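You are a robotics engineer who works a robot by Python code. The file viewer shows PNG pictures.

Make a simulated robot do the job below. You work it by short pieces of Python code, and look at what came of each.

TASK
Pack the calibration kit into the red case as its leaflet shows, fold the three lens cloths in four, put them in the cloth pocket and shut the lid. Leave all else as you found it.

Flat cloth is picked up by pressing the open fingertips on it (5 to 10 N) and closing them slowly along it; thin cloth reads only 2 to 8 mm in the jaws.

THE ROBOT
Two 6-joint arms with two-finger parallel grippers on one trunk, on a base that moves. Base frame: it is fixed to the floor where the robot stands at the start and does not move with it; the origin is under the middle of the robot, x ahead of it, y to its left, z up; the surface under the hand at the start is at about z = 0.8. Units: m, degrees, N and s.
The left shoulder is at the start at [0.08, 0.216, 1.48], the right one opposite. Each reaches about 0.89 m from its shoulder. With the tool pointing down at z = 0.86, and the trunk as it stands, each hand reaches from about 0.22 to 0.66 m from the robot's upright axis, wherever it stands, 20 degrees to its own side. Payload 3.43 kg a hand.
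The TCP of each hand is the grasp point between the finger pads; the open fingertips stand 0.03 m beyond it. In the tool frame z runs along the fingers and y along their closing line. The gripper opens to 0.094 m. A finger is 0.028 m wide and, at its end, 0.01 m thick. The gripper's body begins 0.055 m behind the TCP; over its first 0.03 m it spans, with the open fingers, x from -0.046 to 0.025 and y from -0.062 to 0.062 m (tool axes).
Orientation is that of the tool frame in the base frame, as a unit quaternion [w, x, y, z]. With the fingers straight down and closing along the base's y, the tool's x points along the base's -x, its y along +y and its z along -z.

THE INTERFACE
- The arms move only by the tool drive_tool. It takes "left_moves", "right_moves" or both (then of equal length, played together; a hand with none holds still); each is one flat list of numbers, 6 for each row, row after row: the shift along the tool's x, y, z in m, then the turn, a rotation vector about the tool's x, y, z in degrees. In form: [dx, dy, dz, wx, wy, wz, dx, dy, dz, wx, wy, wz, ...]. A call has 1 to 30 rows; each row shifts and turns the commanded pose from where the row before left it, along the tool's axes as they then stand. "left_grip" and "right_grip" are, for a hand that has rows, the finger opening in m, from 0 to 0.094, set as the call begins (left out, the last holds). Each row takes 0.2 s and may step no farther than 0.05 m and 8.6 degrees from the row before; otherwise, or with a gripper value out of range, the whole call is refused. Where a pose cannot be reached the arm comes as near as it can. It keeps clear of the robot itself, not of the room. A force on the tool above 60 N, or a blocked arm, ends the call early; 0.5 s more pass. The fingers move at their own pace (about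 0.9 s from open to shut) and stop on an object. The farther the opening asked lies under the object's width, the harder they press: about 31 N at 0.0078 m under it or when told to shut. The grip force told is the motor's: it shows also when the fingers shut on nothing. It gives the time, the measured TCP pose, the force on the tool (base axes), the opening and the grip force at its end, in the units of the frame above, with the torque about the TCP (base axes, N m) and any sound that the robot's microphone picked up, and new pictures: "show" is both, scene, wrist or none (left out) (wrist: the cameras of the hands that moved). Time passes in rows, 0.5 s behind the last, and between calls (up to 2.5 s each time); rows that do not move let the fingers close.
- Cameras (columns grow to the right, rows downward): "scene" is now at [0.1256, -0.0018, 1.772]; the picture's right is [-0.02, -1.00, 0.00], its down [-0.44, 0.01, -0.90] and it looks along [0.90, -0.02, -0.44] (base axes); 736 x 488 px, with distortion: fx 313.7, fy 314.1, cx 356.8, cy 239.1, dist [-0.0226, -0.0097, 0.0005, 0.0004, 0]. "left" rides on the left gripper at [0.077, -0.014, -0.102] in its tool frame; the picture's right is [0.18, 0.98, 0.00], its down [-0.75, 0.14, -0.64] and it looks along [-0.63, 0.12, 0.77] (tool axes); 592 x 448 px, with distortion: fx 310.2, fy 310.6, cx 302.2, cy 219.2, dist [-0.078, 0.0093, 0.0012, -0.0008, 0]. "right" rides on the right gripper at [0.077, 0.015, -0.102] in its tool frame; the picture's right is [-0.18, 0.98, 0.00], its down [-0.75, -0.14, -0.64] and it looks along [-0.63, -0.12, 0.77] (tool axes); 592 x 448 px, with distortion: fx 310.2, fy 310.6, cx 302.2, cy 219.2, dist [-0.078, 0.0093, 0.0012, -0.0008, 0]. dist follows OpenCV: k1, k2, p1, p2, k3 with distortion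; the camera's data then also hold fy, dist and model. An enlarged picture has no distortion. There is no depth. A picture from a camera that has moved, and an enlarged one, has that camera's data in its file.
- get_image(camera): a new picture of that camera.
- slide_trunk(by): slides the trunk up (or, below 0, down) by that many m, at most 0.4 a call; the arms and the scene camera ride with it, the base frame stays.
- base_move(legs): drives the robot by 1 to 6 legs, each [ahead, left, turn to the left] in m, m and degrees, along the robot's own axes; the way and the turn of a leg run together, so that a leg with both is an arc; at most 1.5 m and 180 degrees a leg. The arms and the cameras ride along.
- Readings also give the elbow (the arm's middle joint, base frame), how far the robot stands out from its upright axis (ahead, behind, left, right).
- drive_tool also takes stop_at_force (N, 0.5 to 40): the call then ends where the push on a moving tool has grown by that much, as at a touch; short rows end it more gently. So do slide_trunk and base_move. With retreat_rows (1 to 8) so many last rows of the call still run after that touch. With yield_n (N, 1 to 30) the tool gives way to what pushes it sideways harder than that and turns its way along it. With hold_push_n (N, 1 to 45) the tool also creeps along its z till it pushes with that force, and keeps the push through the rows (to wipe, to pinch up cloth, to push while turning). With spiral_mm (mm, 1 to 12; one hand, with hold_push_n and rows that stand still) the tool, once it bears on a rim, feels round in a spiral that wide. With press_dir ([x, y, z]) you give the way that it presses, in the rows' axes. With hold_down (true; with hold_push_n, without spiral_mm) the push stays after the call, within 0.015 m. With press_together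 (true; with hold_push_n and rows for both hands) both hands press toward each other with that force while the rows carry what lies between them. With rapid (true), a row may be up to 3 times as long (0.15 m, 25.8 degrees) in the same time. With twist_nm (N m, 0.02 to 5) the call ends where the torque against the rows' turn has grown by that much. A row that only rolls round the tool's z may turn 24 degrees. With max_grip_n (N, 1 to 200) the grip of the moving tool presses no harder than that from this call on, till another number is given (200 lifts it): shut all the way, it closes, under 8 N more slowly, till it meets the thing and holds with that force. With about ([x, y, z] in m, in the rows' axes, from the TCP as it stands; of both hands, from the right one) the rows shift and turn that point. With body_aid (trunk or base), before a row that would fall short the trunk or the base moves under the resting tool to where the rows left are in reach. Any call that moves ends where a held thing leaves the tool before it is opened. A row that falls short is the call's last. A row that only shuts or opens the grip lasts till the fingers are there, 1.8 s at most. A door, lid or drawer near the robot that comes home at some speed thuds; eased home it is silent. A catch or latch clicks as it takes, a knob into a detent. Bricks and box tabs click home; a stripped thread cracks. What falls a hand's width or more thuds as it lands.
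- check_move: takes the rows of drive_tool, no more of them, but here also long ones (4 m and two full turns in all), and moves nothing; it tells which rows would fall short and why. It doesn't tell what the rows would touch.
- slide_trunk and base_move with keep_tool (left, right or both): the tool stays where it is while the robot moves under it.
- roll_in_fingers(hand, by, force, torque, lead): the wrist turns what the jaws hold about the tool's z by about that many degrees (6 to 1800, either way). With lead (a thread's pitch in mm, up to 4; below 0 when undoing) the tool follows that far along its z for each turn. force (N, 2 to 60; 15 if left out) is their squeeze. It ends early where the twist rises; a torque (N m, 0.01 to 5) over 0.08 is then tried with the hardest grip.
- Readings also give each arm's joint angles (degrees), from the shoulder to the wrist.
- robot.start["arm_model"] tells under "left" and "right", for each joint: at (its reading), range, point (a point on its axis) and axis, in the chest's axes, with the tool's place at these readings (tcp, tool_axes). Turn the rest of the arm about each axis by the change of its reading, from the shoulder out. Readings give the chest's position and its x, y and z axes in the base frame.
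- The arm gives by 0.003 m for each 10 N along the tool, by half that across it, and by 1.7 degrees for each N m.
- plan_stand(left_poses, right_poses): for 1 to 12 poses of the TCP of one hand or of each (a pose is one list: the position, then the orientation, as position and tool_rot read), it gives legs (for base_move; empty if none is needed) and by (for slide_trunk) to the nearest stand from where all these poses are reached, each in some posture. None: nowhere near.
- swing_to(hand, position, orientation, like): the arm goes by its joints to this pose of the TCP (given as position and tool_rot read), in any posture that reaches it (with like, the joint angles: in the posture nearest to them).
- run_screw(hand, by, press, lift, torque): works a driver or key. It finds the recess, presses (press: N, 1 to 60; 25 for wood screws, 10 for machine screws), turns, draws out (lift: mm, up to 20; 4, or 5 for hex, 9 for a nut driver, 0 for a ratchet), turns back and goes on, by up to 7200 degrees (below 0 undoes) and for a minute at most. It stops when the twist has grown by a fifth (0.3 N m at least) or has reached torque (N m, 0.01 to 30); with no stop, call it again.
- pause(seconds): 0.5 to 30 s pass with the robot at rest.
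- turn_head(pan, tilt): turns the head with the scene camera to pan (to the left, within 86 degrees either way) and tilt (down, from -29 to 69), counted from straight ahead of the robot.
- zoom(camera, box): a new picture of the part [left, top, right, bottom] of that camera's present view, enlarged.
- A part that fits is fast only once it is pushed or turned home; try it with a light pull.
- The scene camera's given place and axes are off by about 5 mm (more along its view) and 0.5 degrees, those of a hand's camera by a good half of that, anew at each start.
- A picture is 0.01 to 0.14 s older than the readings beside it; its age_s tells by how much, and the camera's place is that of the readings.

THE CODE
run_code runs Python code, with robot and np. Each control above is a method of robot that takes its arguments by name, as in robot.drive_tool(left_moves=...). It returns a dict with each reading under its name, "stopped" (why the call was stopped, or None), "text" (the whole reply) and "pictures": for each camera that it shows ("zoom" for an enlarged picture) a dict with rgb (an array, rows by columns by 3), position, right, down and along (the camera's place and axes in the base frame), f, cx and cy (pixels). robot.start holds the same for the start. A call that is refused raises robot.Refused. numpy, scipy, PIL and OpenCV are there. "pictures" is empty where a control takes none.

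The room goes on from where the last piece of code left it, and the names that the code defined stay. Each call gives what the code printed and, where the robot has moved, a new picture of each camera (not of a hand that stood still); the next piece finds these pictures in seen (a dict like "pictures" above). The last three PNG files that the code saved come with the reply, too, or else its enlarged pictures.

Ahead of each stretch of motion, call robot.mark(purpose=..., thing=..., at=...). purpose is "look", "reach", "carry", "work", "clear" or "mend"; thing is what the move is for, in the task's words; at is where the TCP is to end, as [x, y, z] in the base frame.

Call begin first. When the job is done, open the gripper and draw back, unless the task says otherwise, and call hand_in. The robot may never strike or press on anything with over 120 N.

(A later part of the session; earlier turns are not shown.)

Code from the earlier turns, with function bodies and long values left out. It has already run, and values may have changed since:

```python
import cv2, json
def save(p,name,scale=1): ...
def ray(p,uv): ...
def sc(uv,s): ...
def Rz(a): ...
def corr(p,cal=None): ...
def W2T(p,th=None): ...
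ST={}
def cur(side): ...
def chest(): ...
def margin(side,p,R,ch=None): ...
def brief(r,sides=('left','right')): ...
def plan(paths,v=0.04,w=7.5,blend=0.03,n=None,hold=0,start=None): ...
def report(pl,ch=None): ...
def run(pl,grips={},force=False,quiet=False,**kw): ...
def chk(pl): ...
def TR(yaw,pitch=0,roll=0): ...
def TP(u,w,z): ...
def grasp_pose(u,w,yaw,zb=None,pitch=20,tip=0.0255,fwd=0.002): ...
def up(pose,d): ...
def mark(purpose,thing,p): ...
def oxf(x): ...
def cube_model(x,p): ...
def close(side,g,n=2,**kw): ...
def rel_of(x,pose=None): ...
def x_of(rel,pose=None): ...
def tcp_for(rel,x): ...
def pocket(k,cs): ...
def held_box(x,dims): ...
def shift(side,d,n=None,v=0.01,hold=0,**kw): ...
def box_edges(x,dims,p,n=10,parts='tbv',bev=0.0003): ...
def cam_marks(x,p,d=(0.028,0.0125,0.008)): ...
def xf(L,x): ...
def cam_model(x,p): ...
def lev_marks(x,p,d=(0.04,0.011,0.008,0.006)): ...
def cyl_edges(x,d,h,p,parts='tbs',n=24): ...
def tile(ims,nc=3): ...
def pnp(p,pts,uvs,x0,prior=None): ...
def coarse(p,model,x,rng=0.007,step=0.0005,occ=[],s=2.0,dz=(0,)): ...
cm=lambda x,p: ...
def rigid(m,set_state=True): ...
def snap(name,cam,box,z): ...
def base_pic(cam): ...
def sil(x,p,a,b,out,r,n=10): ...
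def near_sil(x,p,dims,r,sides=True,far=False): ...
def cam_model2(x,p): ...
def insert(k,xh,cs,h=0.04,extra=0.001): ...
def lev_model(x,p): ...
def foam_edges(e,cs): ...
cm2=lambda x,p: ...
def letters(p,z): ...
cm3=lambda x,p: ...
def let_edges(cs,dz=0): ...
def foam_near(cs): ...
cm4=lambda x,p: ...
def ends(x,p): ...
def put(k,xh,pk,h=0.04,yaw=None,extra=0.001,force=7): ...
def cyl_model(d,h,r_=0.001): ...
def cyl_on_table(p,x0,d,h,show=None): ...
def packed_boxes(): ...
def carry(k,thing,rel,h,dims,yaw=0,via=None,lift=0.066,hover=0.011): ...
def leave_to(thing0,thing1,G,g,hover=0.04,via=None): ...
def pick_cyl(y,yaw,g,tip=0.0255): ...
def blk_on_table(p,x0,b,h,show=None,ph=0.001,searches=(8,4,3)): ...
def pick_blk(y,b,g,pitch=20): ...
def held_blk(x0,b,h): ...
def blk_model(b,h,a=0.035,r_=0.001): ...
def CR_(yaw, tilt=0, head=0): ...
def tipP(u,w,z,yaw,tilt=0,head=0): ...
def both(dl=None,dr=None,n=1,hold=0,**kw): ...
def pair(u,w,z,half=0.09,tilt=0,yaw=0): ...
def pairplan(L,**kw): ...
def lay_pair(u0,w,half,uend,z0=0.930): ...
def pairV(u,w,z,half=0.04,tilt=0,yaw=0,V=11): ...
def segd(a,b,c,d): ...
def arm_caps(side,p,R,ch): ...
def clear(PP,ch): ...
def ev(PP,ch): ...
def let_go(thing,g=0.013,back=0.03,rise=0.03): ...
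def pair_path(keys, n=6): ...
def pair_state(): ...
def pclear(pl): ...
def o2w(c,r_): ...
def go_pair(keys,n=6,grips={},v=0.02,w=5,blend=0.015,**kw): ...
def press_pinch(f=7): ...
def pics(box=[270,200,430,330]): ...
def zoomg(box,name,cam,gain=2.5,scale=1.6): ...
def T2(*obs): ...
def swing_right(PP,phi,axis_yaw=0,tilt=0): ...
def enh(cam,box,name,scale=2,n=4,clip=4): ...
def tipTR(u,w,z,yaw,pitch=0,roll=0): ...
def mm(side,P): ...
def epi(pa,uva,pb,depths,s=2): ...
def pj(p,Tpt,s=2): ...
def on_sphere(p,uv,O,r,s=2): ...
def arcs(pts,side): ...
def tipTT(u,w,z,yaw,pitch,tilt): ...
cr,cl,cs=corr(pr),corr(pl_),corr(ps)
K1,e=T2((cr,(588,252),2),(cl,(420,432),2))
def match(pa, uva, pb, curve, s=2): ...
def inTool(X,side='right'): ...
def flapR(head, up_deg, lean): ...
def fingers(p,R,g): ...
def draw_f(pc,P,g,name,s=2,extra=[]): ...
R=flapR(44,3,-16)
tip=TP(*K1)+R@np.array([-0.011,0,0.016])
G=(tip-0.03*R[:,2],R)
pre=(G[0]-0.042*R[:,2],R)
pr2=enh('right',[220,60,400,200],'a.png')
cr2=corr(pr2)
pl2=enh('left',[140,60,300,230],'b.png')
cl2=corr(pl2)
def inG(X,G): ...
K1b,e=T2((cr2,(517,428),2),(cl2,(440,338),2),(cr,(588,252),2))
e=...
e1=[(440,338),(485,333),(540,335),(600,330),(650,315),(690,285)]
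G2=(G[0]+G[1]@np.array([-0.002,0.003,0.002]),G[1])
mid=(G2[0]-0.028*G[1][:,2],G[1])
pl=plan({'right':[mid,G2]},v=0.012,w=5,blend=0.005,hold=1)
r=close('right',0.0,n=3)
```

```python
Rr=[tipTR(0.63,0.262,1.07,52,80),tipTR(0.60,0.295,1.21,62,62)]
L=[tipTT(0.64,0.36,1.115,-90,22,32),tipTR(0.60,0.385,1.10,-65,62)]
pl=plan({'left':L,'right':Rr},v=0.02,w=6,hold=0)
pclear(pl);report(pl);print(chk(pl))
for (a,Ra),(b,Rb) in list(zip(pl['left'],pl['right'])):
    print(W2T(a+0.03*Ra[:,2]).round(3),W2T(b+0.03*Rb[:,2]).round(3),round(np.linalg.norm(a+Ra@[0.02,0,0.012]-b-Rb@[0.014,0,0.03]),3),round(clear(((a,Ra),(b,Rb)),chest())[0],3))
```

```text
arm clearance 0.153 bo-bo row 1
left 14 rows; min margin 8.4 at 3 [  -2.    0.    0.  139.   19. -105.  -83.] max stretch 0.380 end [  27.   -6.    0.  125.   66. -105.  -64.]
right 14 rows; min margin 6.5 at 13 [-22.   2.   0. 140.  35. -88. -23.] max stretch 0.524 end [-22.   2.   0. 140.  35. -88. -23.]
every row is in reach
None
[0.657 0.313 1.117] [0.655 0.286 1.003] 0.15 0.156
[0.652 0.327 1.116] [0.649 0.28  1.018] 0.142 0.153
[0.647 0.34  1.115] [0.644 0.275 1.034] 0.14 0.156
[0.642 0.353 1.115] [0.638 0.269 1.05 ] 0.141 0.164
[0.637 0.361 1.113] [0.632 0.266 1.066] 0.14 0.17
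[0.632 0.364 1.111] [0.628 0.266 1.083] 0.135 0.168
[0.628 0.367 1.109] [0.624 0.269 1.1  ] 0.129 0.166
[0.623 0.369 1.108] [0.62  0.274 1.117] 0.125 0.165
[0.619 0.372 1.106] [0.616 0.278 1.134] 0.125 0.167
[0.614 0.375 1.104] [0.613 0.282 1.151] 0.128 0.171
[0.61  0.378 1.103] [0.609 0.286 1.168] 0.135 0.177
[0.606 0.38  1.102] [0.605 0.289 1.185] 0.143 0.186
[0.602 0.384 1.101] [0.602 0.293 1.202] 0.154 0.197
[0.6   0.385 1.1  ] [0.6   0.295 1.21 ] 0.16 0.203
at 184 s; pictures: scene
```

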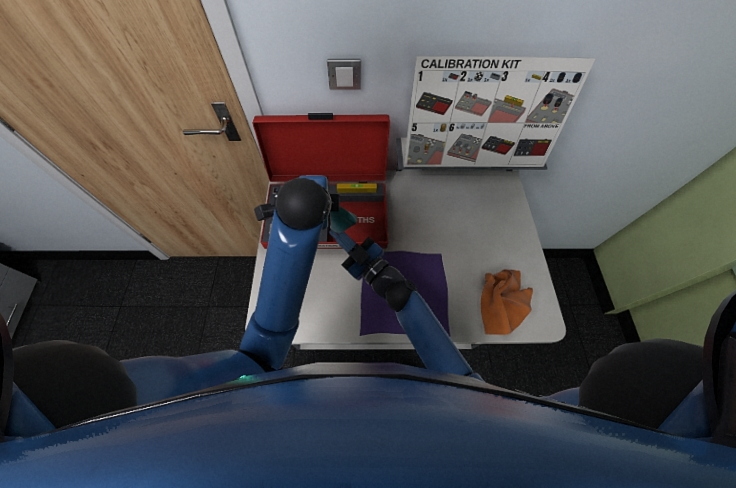

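```python
Rr=[tipTR(0.63,0.266,1.07,52,80),tipTR(0.60,0.295,1.21,62,62)]
L=[tipTT(0.64,0.352,1.115,-90,22,32),tipTR(0.60,0.372,1.112,-65,62)]
pl=plan({'left':L,'right':Rr},v=0.02,w=6,hold=0)
mark('mend','teal lens cloth',Rr[-1][0])
r=run(pl)
```

```text
left 14 rows; min margin 8.4 at 3 [  -4.    0.    0.  139.   18. -105.  -82.] max stretch 0.368 end [  24.   -6.    0.  128.   65. -104.  -61.]
right 14 rows; min margin 6.5 at 13 [-22.   2.   0. 140.  35. -88. -23.] max stretch 0.524 end [-22.   2.   0. 140.  35. -88. -23.]
t 187.5 stopped: None
left T [0.5891 0.395  1.1271] yaw -64.7 pitch 62.4 roll -0.1 F [0.5, -1.0, 2.6] Tq [-0.39, 0.08, -0.42] w 0.0029 gf 30.5 q [24.2, -5.9, 0.0, 127.9, 65.7, -103.4, -60.6]
right T [0.5874 0.272  1.2237] yaw 61.8 pitch 61.5 roll -0.1 F [0.7, 2.9, -6.6] Tq [0.26, 0.12, 0.17] w 0.0018 gf 31.2 q [-22.2, 2.7, 0.0, 140.6, 34.1, -88.7, -22.6]
base [0.2221, 0.1743, -14.9] chest [0.2208, 0.175, 1.4494] out [0.45, 0.38, 0.39, 0.35]
  > left joints allow a turn about the tool's z of: [110.0, -230.0]
  > right joints allow a turn about the tool's z of: [190.0, -150.0]
at 188 s; pictures: scene, right, left
```

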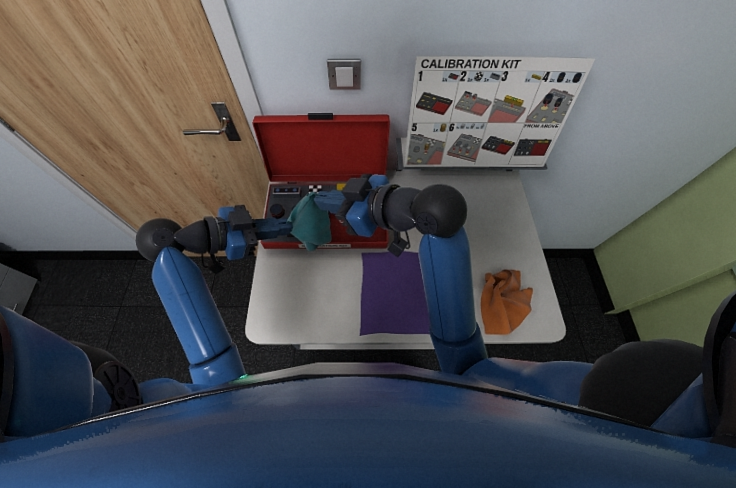

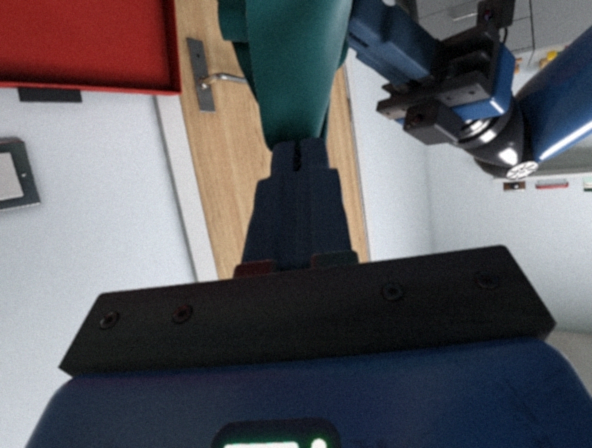

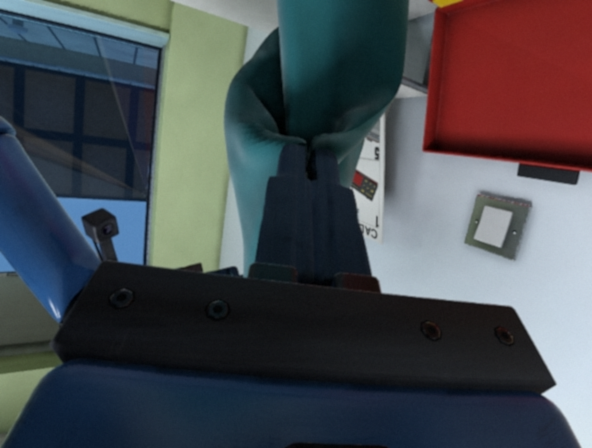

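```python
pL,RL=cur('left')
L=[(pL-0.04*RL[:,2],RL),tipTR(0.565,0.425,0.995,-62,88)]
pl=plan({'left':L},v=0.025,w=6,hold=5)
pl['left']=[cur('left')]*2+pl['left']
mark('mend','teal lens cloth',L[-1][0])
r=run(pl,grips={'left':0.022})
print(ST['right_gripper_width'],ST['right_ft_force'])
pl_=enh('left',[150,0,450,230],'b.png')
pr=enh('right',[150,0,450,230],'a.png')
ps=enh('scene',[260,170,380,290],'c.png')
```

```text
left 16 rows; min margin 7.1 at 3 [  31.   -6.    0.  128.   70. -108.  -62.] max stretch 0.528 end [  43.  -10.    0.   92.   86. -104.  -99.]
t 191.8 stopped: None
left T [0.5517 0.4527 0.9944] yaw -62.0 pitch 87.7 roll 0.3 F [2.1, 0.6, -0.5] Tq [-0.19, -0.02, -0.39] w 0.022 gf 0.1 q [42.9, -10.0, 0.0, 91.5, 85.4, -104.4, -99.6]
base [0.2221, 0.1743, -14.9] chest [0.2209, 0.1752, 1.4494] out [0.44, 0.38, 0.46, 0.35]
  > left joints allow a turn about the tool's z of: [70.0, -270.0]
0.0018 [0.1, 0.9, -3.2]
at 194 s; pictures: scene, left, b.png, a.png, c.png
```

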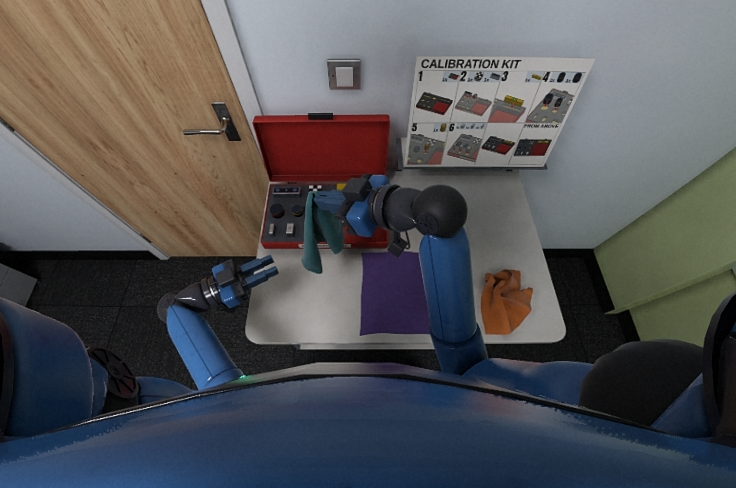

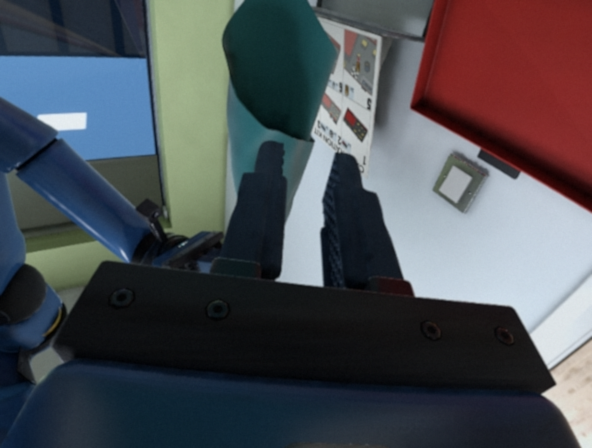

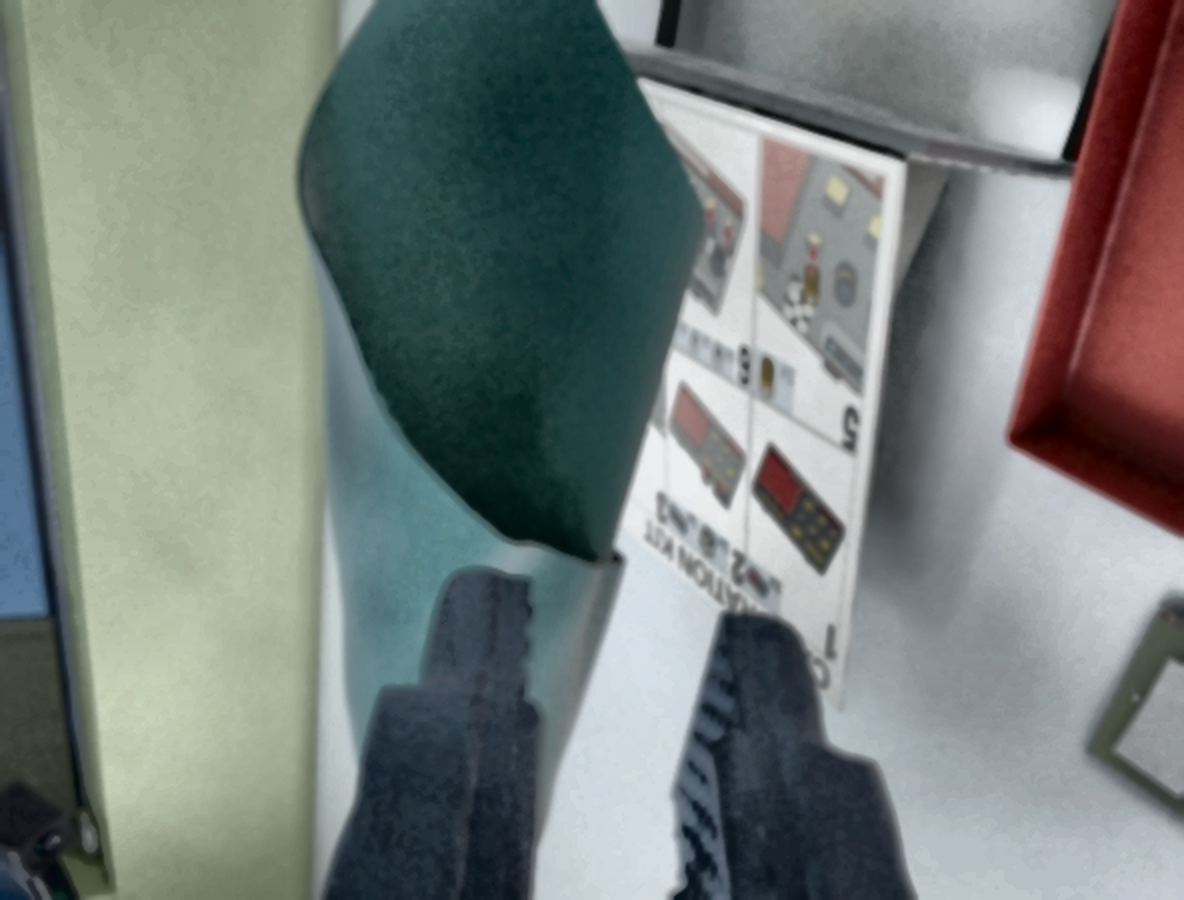

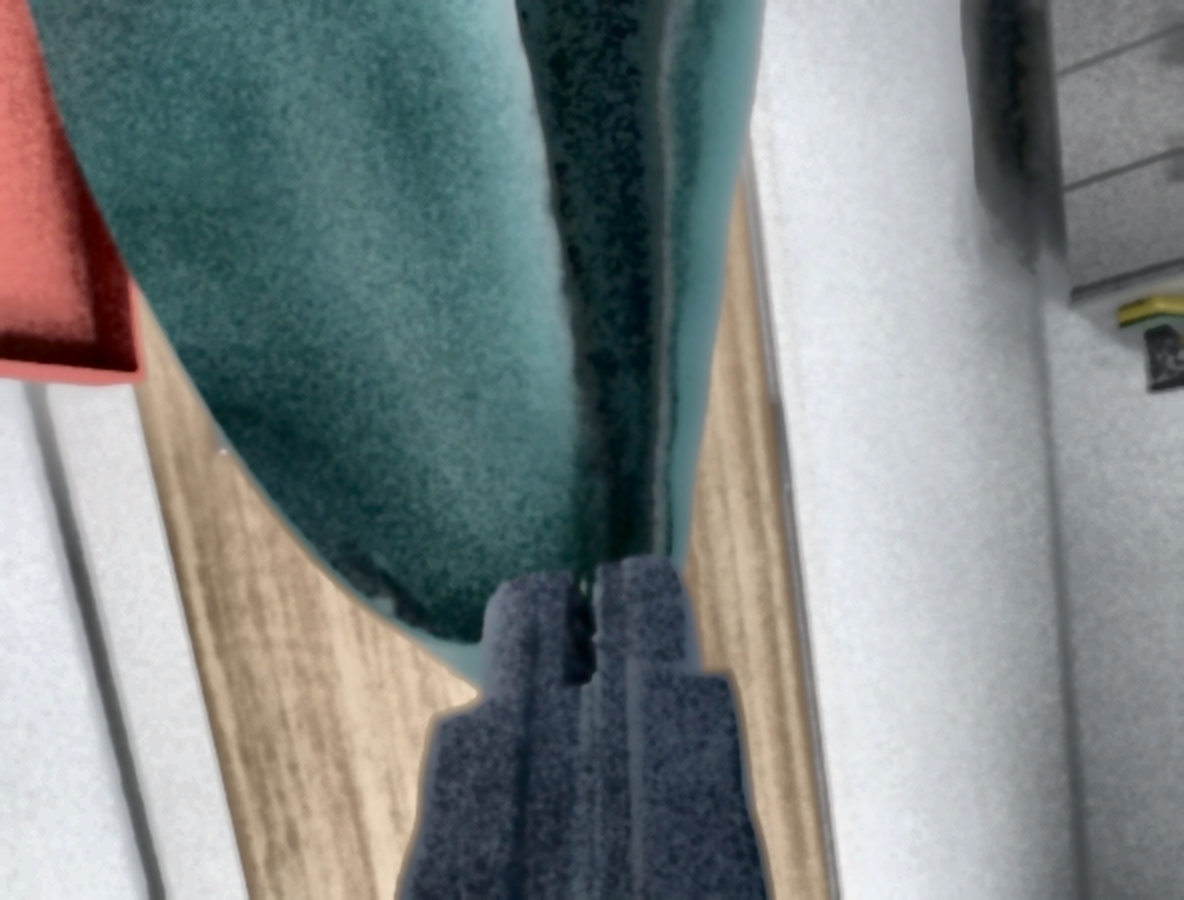

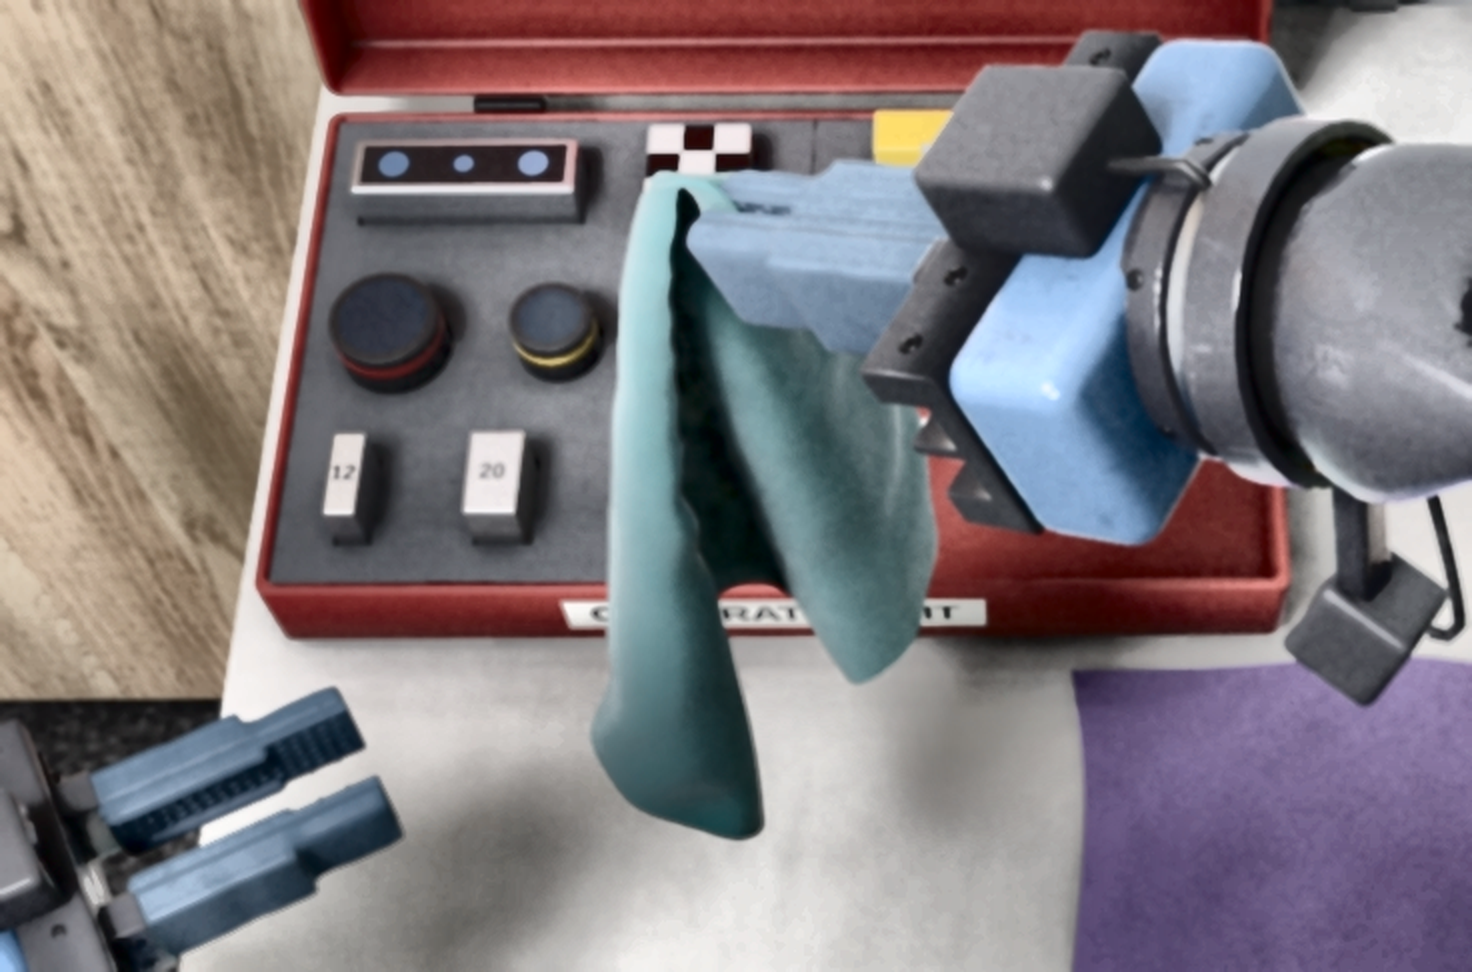

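```python
def gz(cam,box,name,g=0.55,scale=2):
    p=robot.zoom(camera=cam,box=box)['pictures']['zoom']
    im=cv2.GaussianBlur(p['rgb'].astype(np.float32),(0,0),0.8)
    save((255*(im/255)**g).astype(np.uint8),name,scale)
    p['cam']=cam
    if cam!='scene': p['tcp']=cur(cam);rigid(p)
    return corr(p)
cl=gz('left',[200,0,380,240],'a.png')
cl2=gz('left',[255,105,345,200],'b.png')
cs=gz('scene',[280,185,365,280],'c.png',g=0.7)
```

```text
at 197 s; pictures: a.png, b.png, c.png
```

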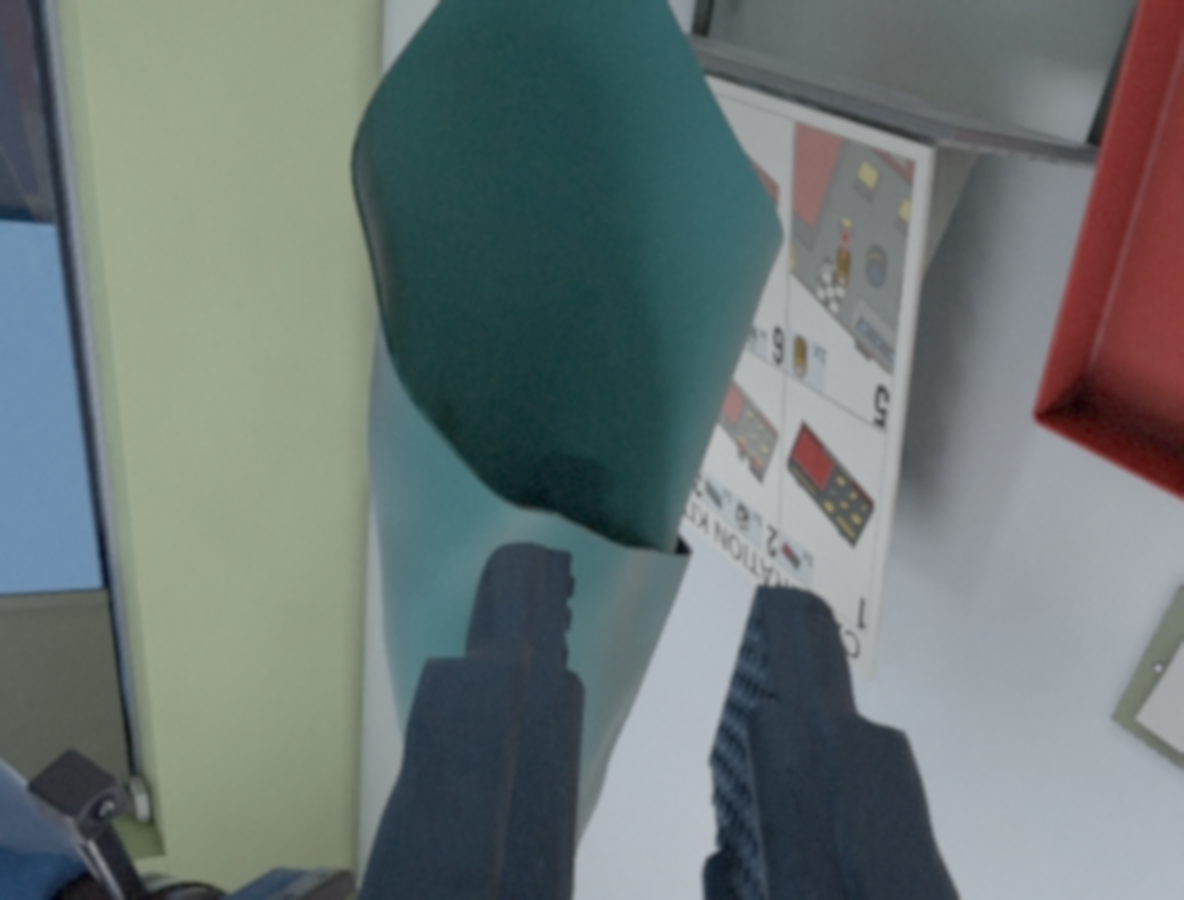

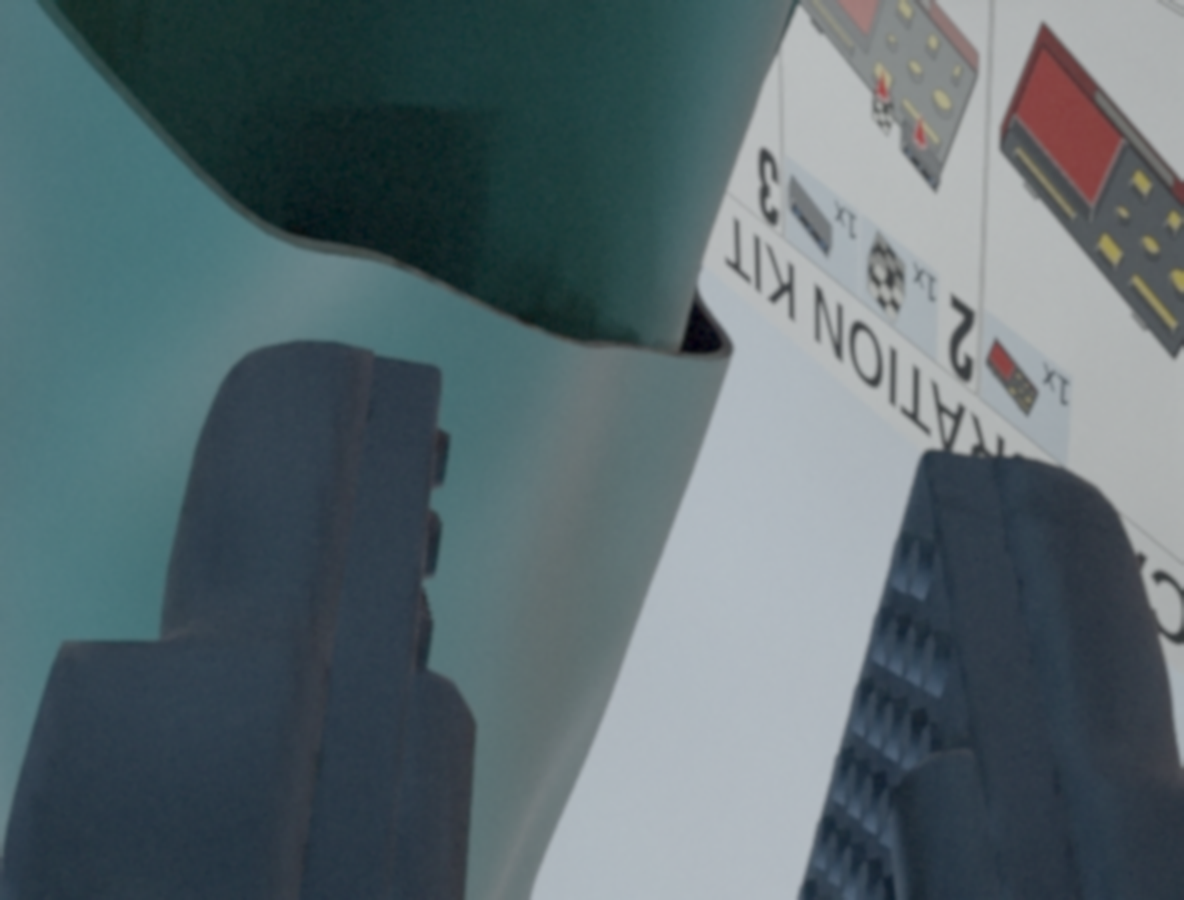

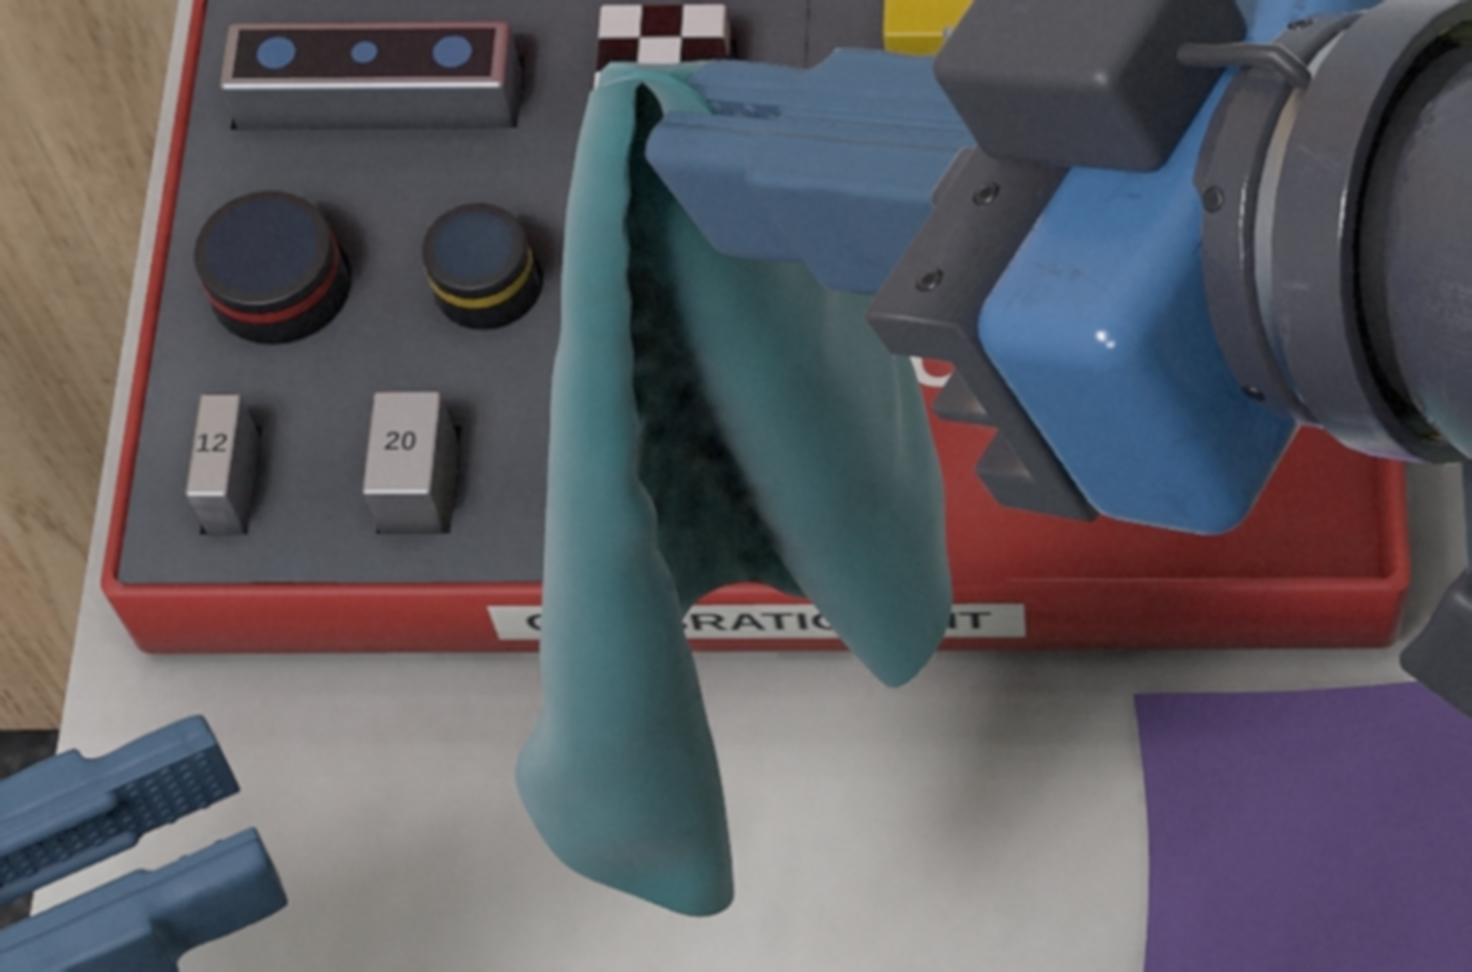

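```python
pR,RR=cur('right');A=W2T(pR+RR@[0,0,0.03]);print('grip',A)
curve=[(595,80),(560,300),(545,600),(540,720),(515,775),(560,860),(650,900),(700,915),(733,900),(715,750),(680,615),(750,583),(800,595),(860,665),(895,688),(940,650),(952,600),(935,450),(910,350)]
for uv in((782,235),(690,552),(510,505),(390,360),(352,170),(440,2),(668,2)):
    print(uv)
    C=np.array(curve,float);res=[]
    for a,b in zip(C[:-1],C[1:]):
        es=[(T2((cl,uv,2),(cs,a+(b-a)*t,2)),(a+(b-a)*t).round(0)) for t in np.linspace(0,1,21)]
        (X,e),q=min(es,key=lambda x:x[0][1][0])
        if e[0]<0.6: print('    ',q,X.round(3),round(np.linalg.norm(X-A),3))
```

```text
grip [0.6    0.2955 1.2098]
(782, 235)
     [541. 696.] [0.614 0.369 0.95 ] 0.27
     [926. 415.] [0.686 0.271 0.968] 0.258
(690, 552)
     [546. 570.] [0.617 0.358 1.013] 0.207
(510, 505)
     [520. 764.] [0.573 0.363 0.999] 0.223
     [690. 656.] [0.593 0.321 1.017] 0.194
     [785. 591.] [0.604 0.299 1.028] 0.182
     [940. 495.] [0.621 0.263 1.044] 0.171
(390, 360)
     [582. 870.] [0.555 0.349 0.979] 0.242
     [722. 810.] [0.566 0.316 0.989] 0.225
(352, 170)
     [682. 910.] [0.554 0.328 0.954] 0.262
     [732. 892.] [0.558 0.316 0.956] 0.258
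(440, 2)
     [668. 905.] [0.565 0.336 0.929] 0.286
     [731. 885.] [0.571 0.32  0.93 ] 0.283
(668, 2)
     [549. 839.] [0.586 0.369 0.923] 0.296
     [715. 750.] [0.61  0.327 0.924] 0.288
     [715. 750.] [0.61  0.327 0.924] 0.288
     [870. 672.] [0.633 0.287 0.924] 0.288
     [944. 635.] [0.644 0.268 0.924] 0.29
at 197 s; pictures: none, as the robot has not moved
```

```python
cr=gz('right',[150,0,450,230],'a.png')
v=ray(cs,sc((895,688),2))[0]
for z in(1.0,0.98,0.96,0.94,0.92,0.90,0.88,0.86):
    X=W2T(cs['position']+v*(z-cs['position'][2])/v[2]);print(X.round(3),round(np.linalg.norm(X-A),3),pj(cl,X))
edge=[(650,160),(675,280),(710,385),(760,490),(810,590),(860,665),(895,688)]
for uv in((520,5),(545,150),(570,300)): print(uv,match(cr,uv,cs,edge))
for h in(15,0,-10,-20,-30,-40):
    print(h,[(p,mm('left',tipTR(0.635,0.27,0.975,h,p)),margin('left',*tipTR(0.635,0.27,0.975,h,p))[2].round(0)[4:].tolist()) for p in(75,85)])
```

```text
[0.592 0.275 1.   ] 0.211 [438. 355.]
[0.602 0.276 0.98 ] 0.231 [485. 268.]
[0.611 0.278 0.96 ] 0.251 [535. 176.]
[0.621 0.279 0.94 ] 0.271 [589.  78.]
[0.63  0.281 0.92 ] 0.292 [647. -28.]
[0.64  0.282 0.9  ] 0.313 [ 709. -142.]
[0.649 0.284 0.88 ] 0.334 [ 776. -265.]
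[0.659 0.285 0.86 ] 0.355 [ 849. -398.]
(520, 5) (array([0.6044, 0.3063, 1.1263]), np.float64(0.0), array([705., 369.]))
(545, 150) (array([0.6051, 0.3077, 1.1429]), np.float64(0.2), array([689., 322.]))
(570, 300) (array([0.605 , 0.3085, 1.1612]), np.float64(0.0), array([674., 274.]))
15 [(75, '46/0.50', [-75.0, -69.0, 87.0]), (85, '45/0.53', [-88.0, -70.0, 99.0])]
0 [(75, '42/0.48', [-73.0, -48.0, 81.0]), (85, '48/0.51', [-93.0, -48.0, 100.0])]
-10 [(75, '40/0.46', [-68.0, -30.0, 74.0]), (85, '44/0.50', [-101.0, -30.0, 106.0])]
-20 [(75, '38/0.46', [-41.0, -12.0, 42.0]), (85, '32/0.49', [-132.0, -12.0, 133.0])]
-30 [(75, '39/0.46', [53.0, -16.0, -55.0]), (85, '43/0.49', [119.0, -15.0, -121.0])]
-40 [(75, '40/0.47', [70.0, -34.0, -76.0]), (85, '45/0.50', [99.0, -35.0, -104.0])]
at 197 s; pictures: a.png
```

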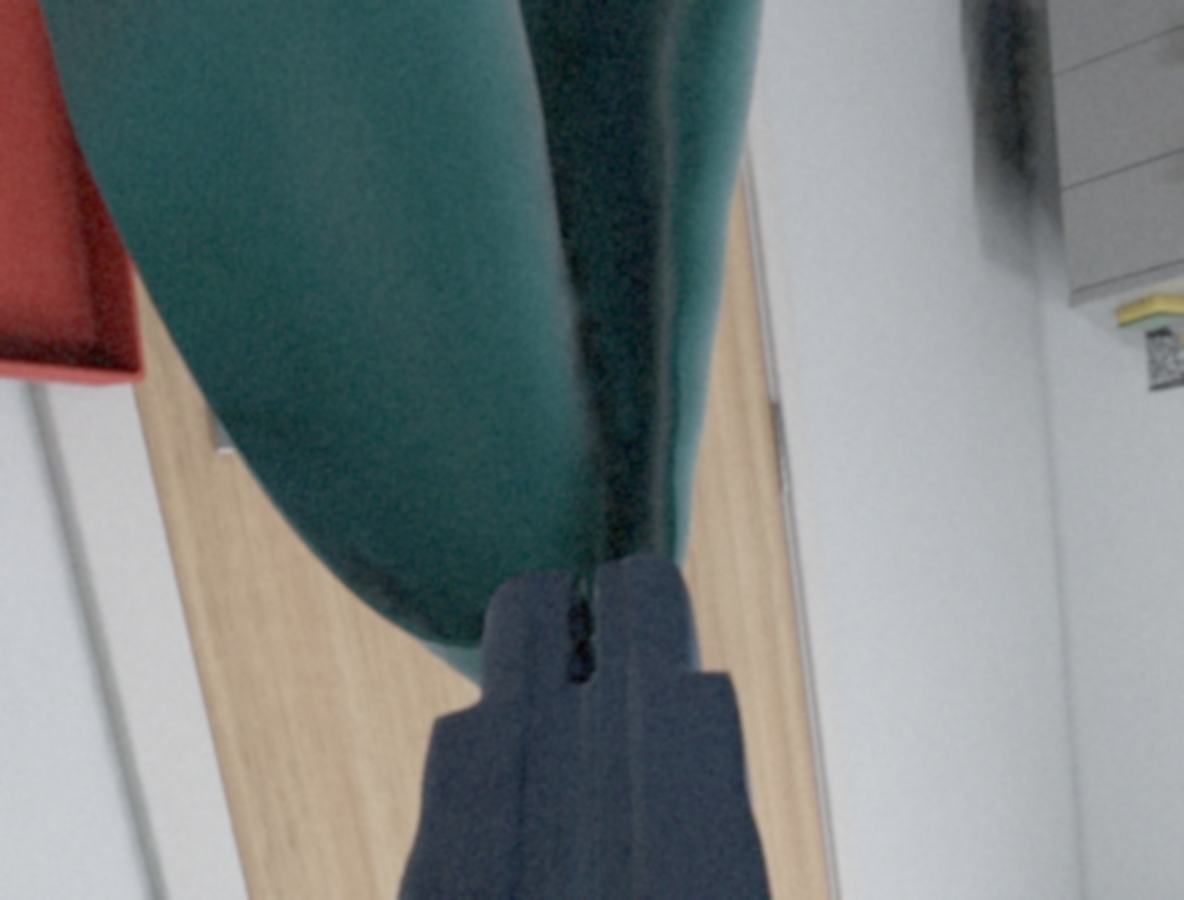

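```python
pR,RR=cur('right')
R=TR(68,62)@Rz(-75);P=(TP(0.595,0.29,1.21)-0.03*R[:,2],R)
print(W2T(P[0]+R@[0.125,0,-0.105]),mm('right',P))
pl=plan({'right':[P]},v=0.02,w=7,hold=8)
mark('mend','teal lens cloth',P[0])
r=run(pl)
cl=gz('left',[150,0,450,230],'a.png')
cr=gz('right',[0,0,592,448],'b.png')
cs=gz('scene',[270,185,375,290],'c.png',g=0.7)
```

```text
[0.6566 0.1202 1.2448] 8/0.31
right 21 rows; min margin 6.5 at 0 [-22.   2.   0. 140.  35. -88. -26.] max stretch 0.311 end [ -18.    4.    0.  139.   43.  -92. -103.]
t 201.0 stopped: None
right T [0.5857 0.266  1.2239] yaw 127.6 pitch 13.7 roll -58.5 F [-0.4, 1.1, -1.7] Tq [0.31, 0.1, 0.06] w 0.0018 gf 31.1 q [-17.9, 3.8, 0.0, 138.7, 43.0, -91.6, -102.6]
base [0.2221, 0.1743, -14.9] chest [0.221, 0.1752, 1.4494] out [0.46, 0.38, 0.46, 0.35]
  > right joints allow a turn about the tool's z of: [270.0, -70.0]
at 202 s; pictures: scene, right, a.png, b.png, c.png
```

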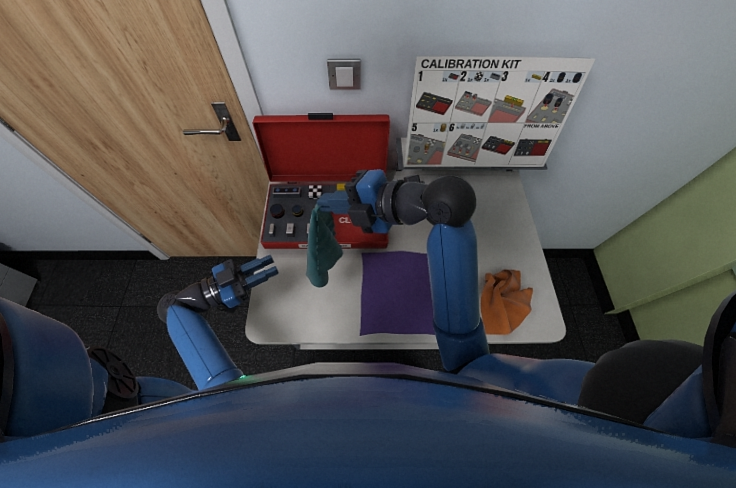

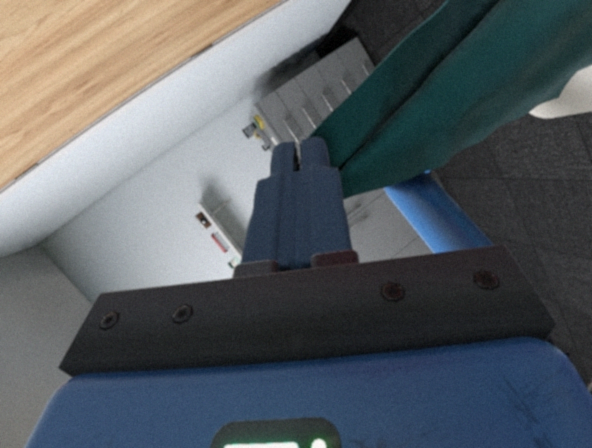

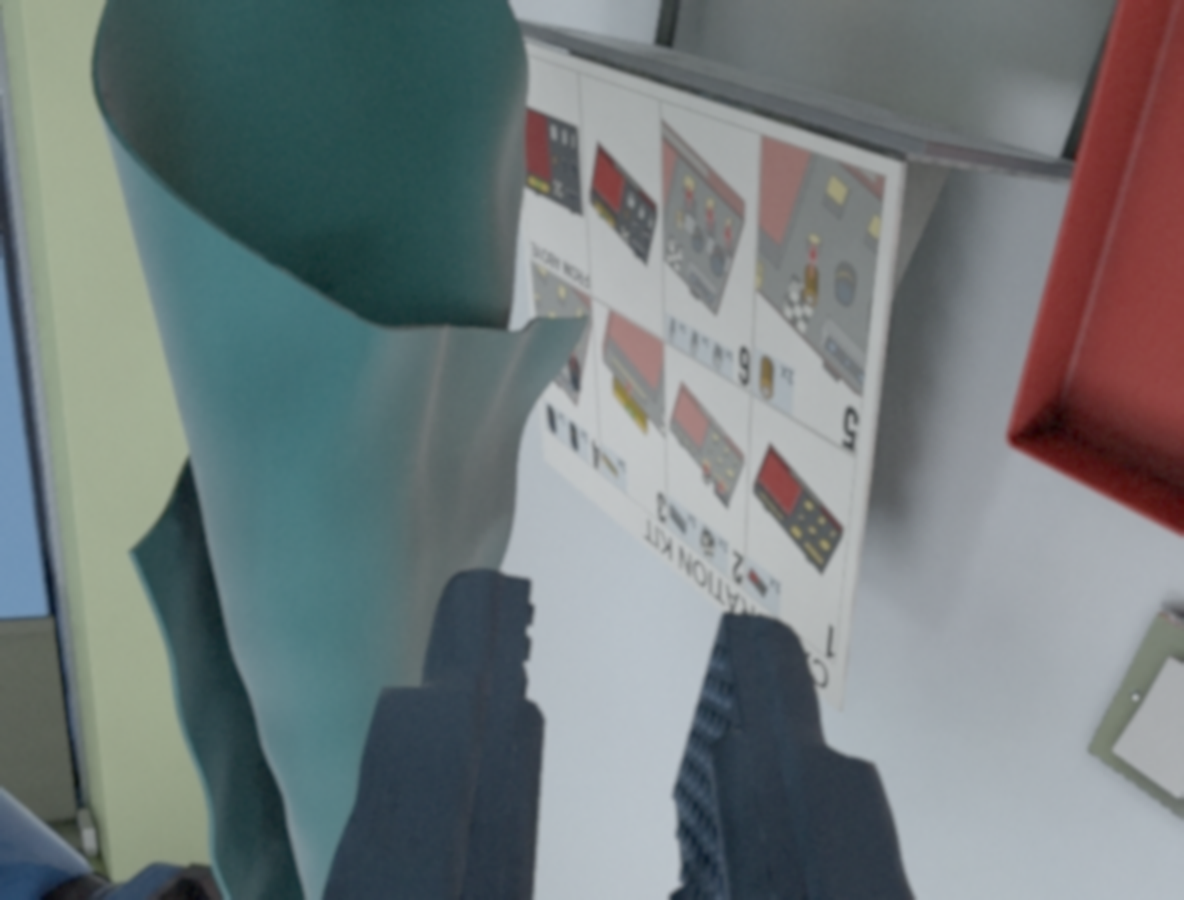

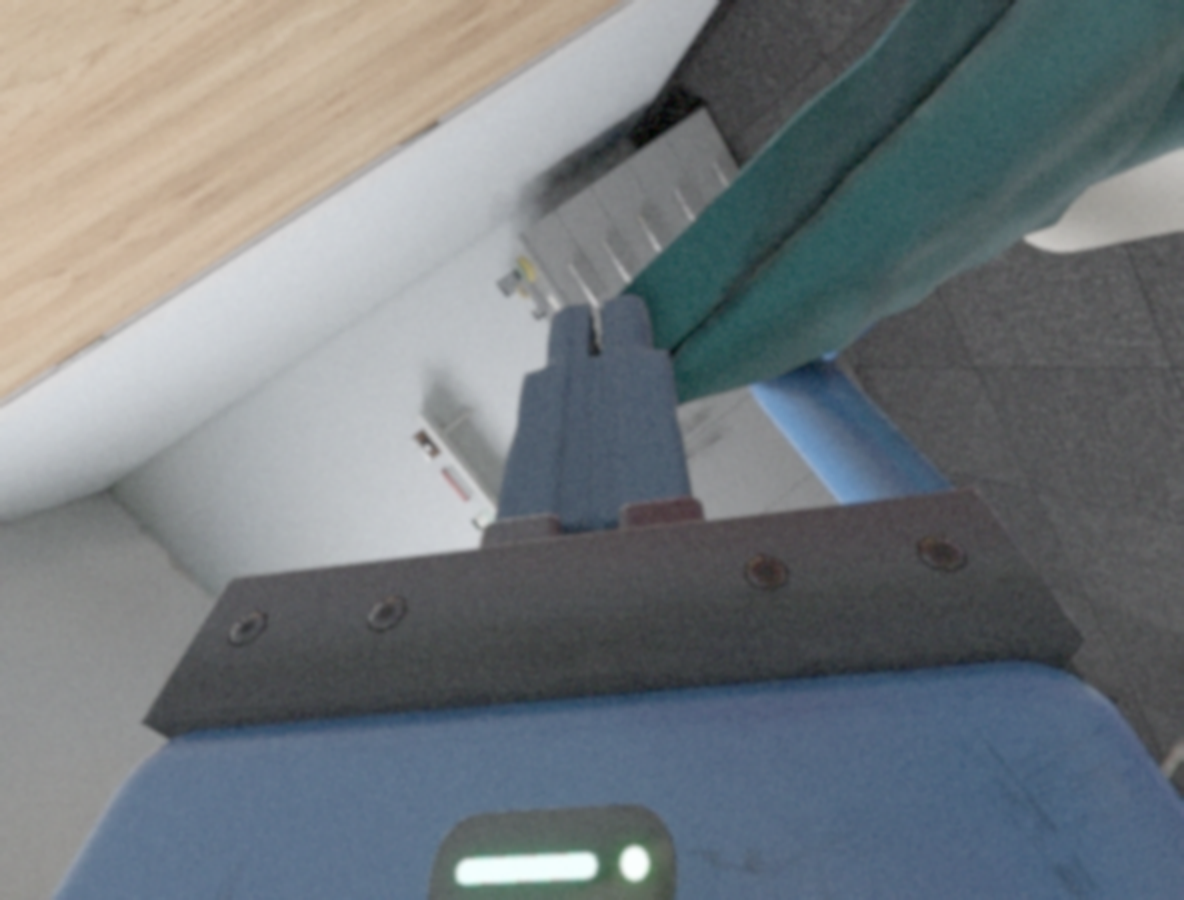

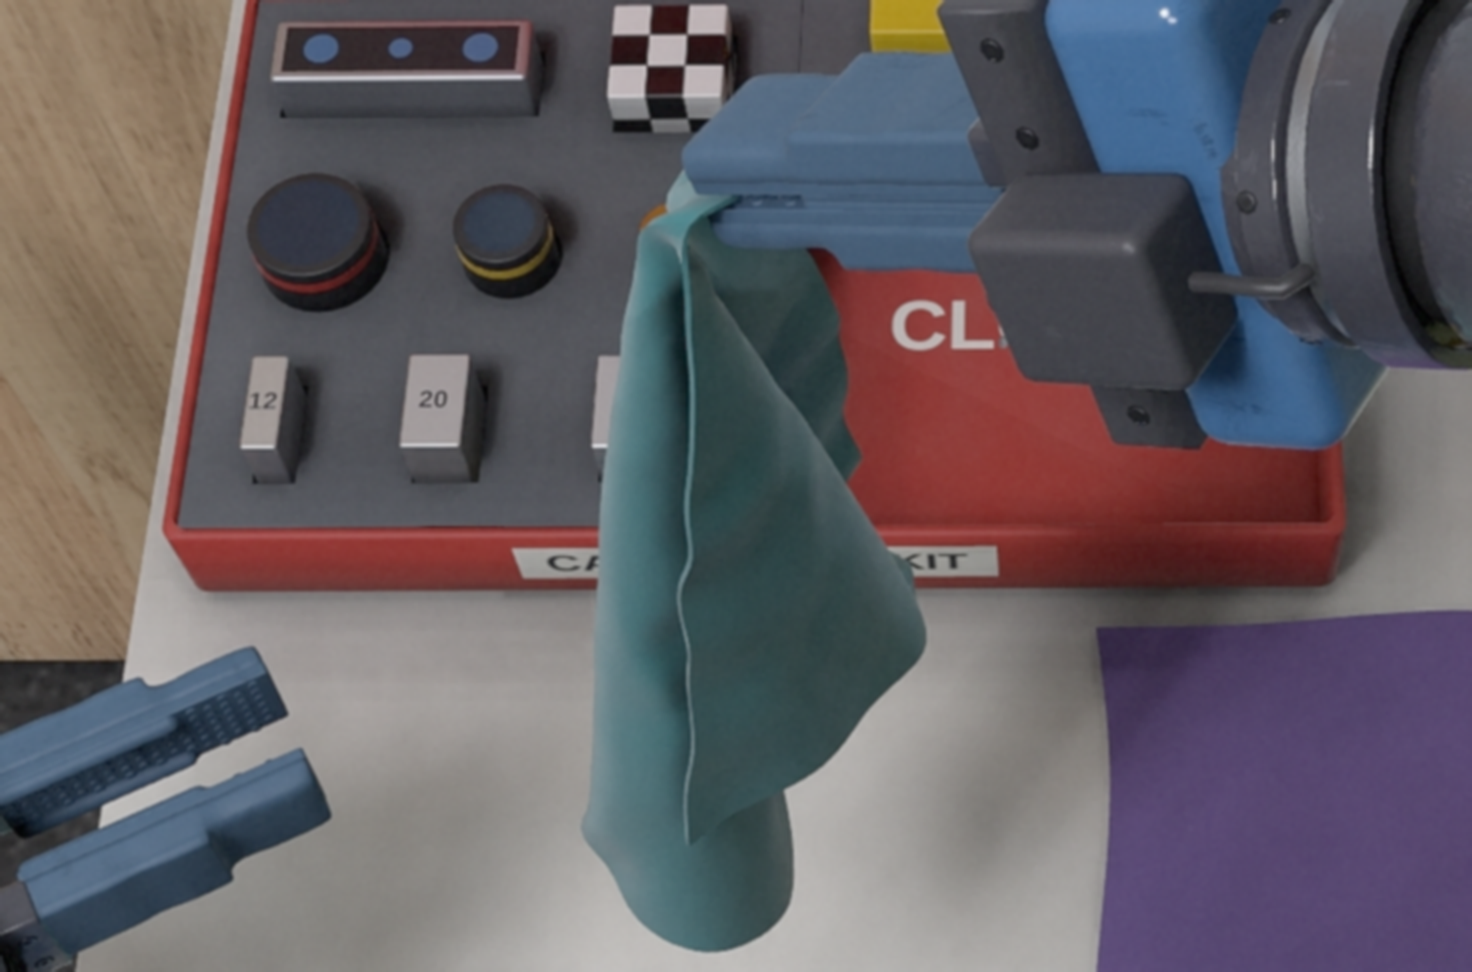

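```python
pR,RR=cur('right');A=W2T(pR+RR@[0,0,0.03]);print('grip',A)
K2,e=T2((cl,(133,552),2),(cs,(690,843),2));print('K2',K2,e,np.linalg.norm(K2-A))
low=[(690,843),(750,805),(810,775),(860,715),(925,650)]
for uv in((160,515),(175,485),(188,458)): print('low',uv,match(cl,uv,cs,low))
upE=[(690,843),(685,810),(692,760),(688,690),(680,600),(690,550),(690,350),(683,250)]
for uv in((165,640),(200,790),(215,880)): print('up',uv,match(cl,uv,cs,upE))
tube=[(600,500),(592,780),(583,828),(610,870),(640,925),(710,952),(770,930),(793,870),(780,795)]
for uv in((95,70),(115,135),(240,240),(375,322)): print('tube',uv,match(cl,uv,cs,tube))
```

```text
grip [0.5955 0.2907 1.21  ]
K2 [0.5239 0.3187 1.0201] [1.1 1.1] 0.20479682975401117
low (160, 515) (array([0.5331, 0.3033, 1.0201]), np.float64(0.0), array([753., 804.]))
low (175, 485) (array([0.5366, 0.3018, 1.0145]), np.float64(0.0), array([762., 799.]))
low (188, 458) (array([0.5397, 0.3001, 1.0097]), np.float64(0.0), array([771., 794.]))
up (165, 640) (array([0.5302, 0.3165, 1.041 ]), np.float64(0.0), array([689., 782.]))
up (200, 790) (array([0.5369, 0.3122, 1.0827]), np.float64(0.1), array([688., 686.]))
up (215, 880) (array([0.5399, 0.3102, 1.1121]), np.float64(0.2), array([682., 618.]))
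tube (95, 70) (array([0.5233, 0.3268, 0.9431]), np.float64(0.1), array([692., 945.]))
tube (115, 135) (array([0.5242, 0.3345, 0.9498]), np.float64(0.0), array([661., 933.]))
tube (240, 240) (array([0.5385, 0.3478, 0.9594]), np.float64(0.1), array([610., 870.]))
tube (375, 322) (array([0.5579, 0.3531, 0.9684]), np.float64(0.1), array([590., 790.]))
at 202 s; pictures: none, as the robot has not moved
```

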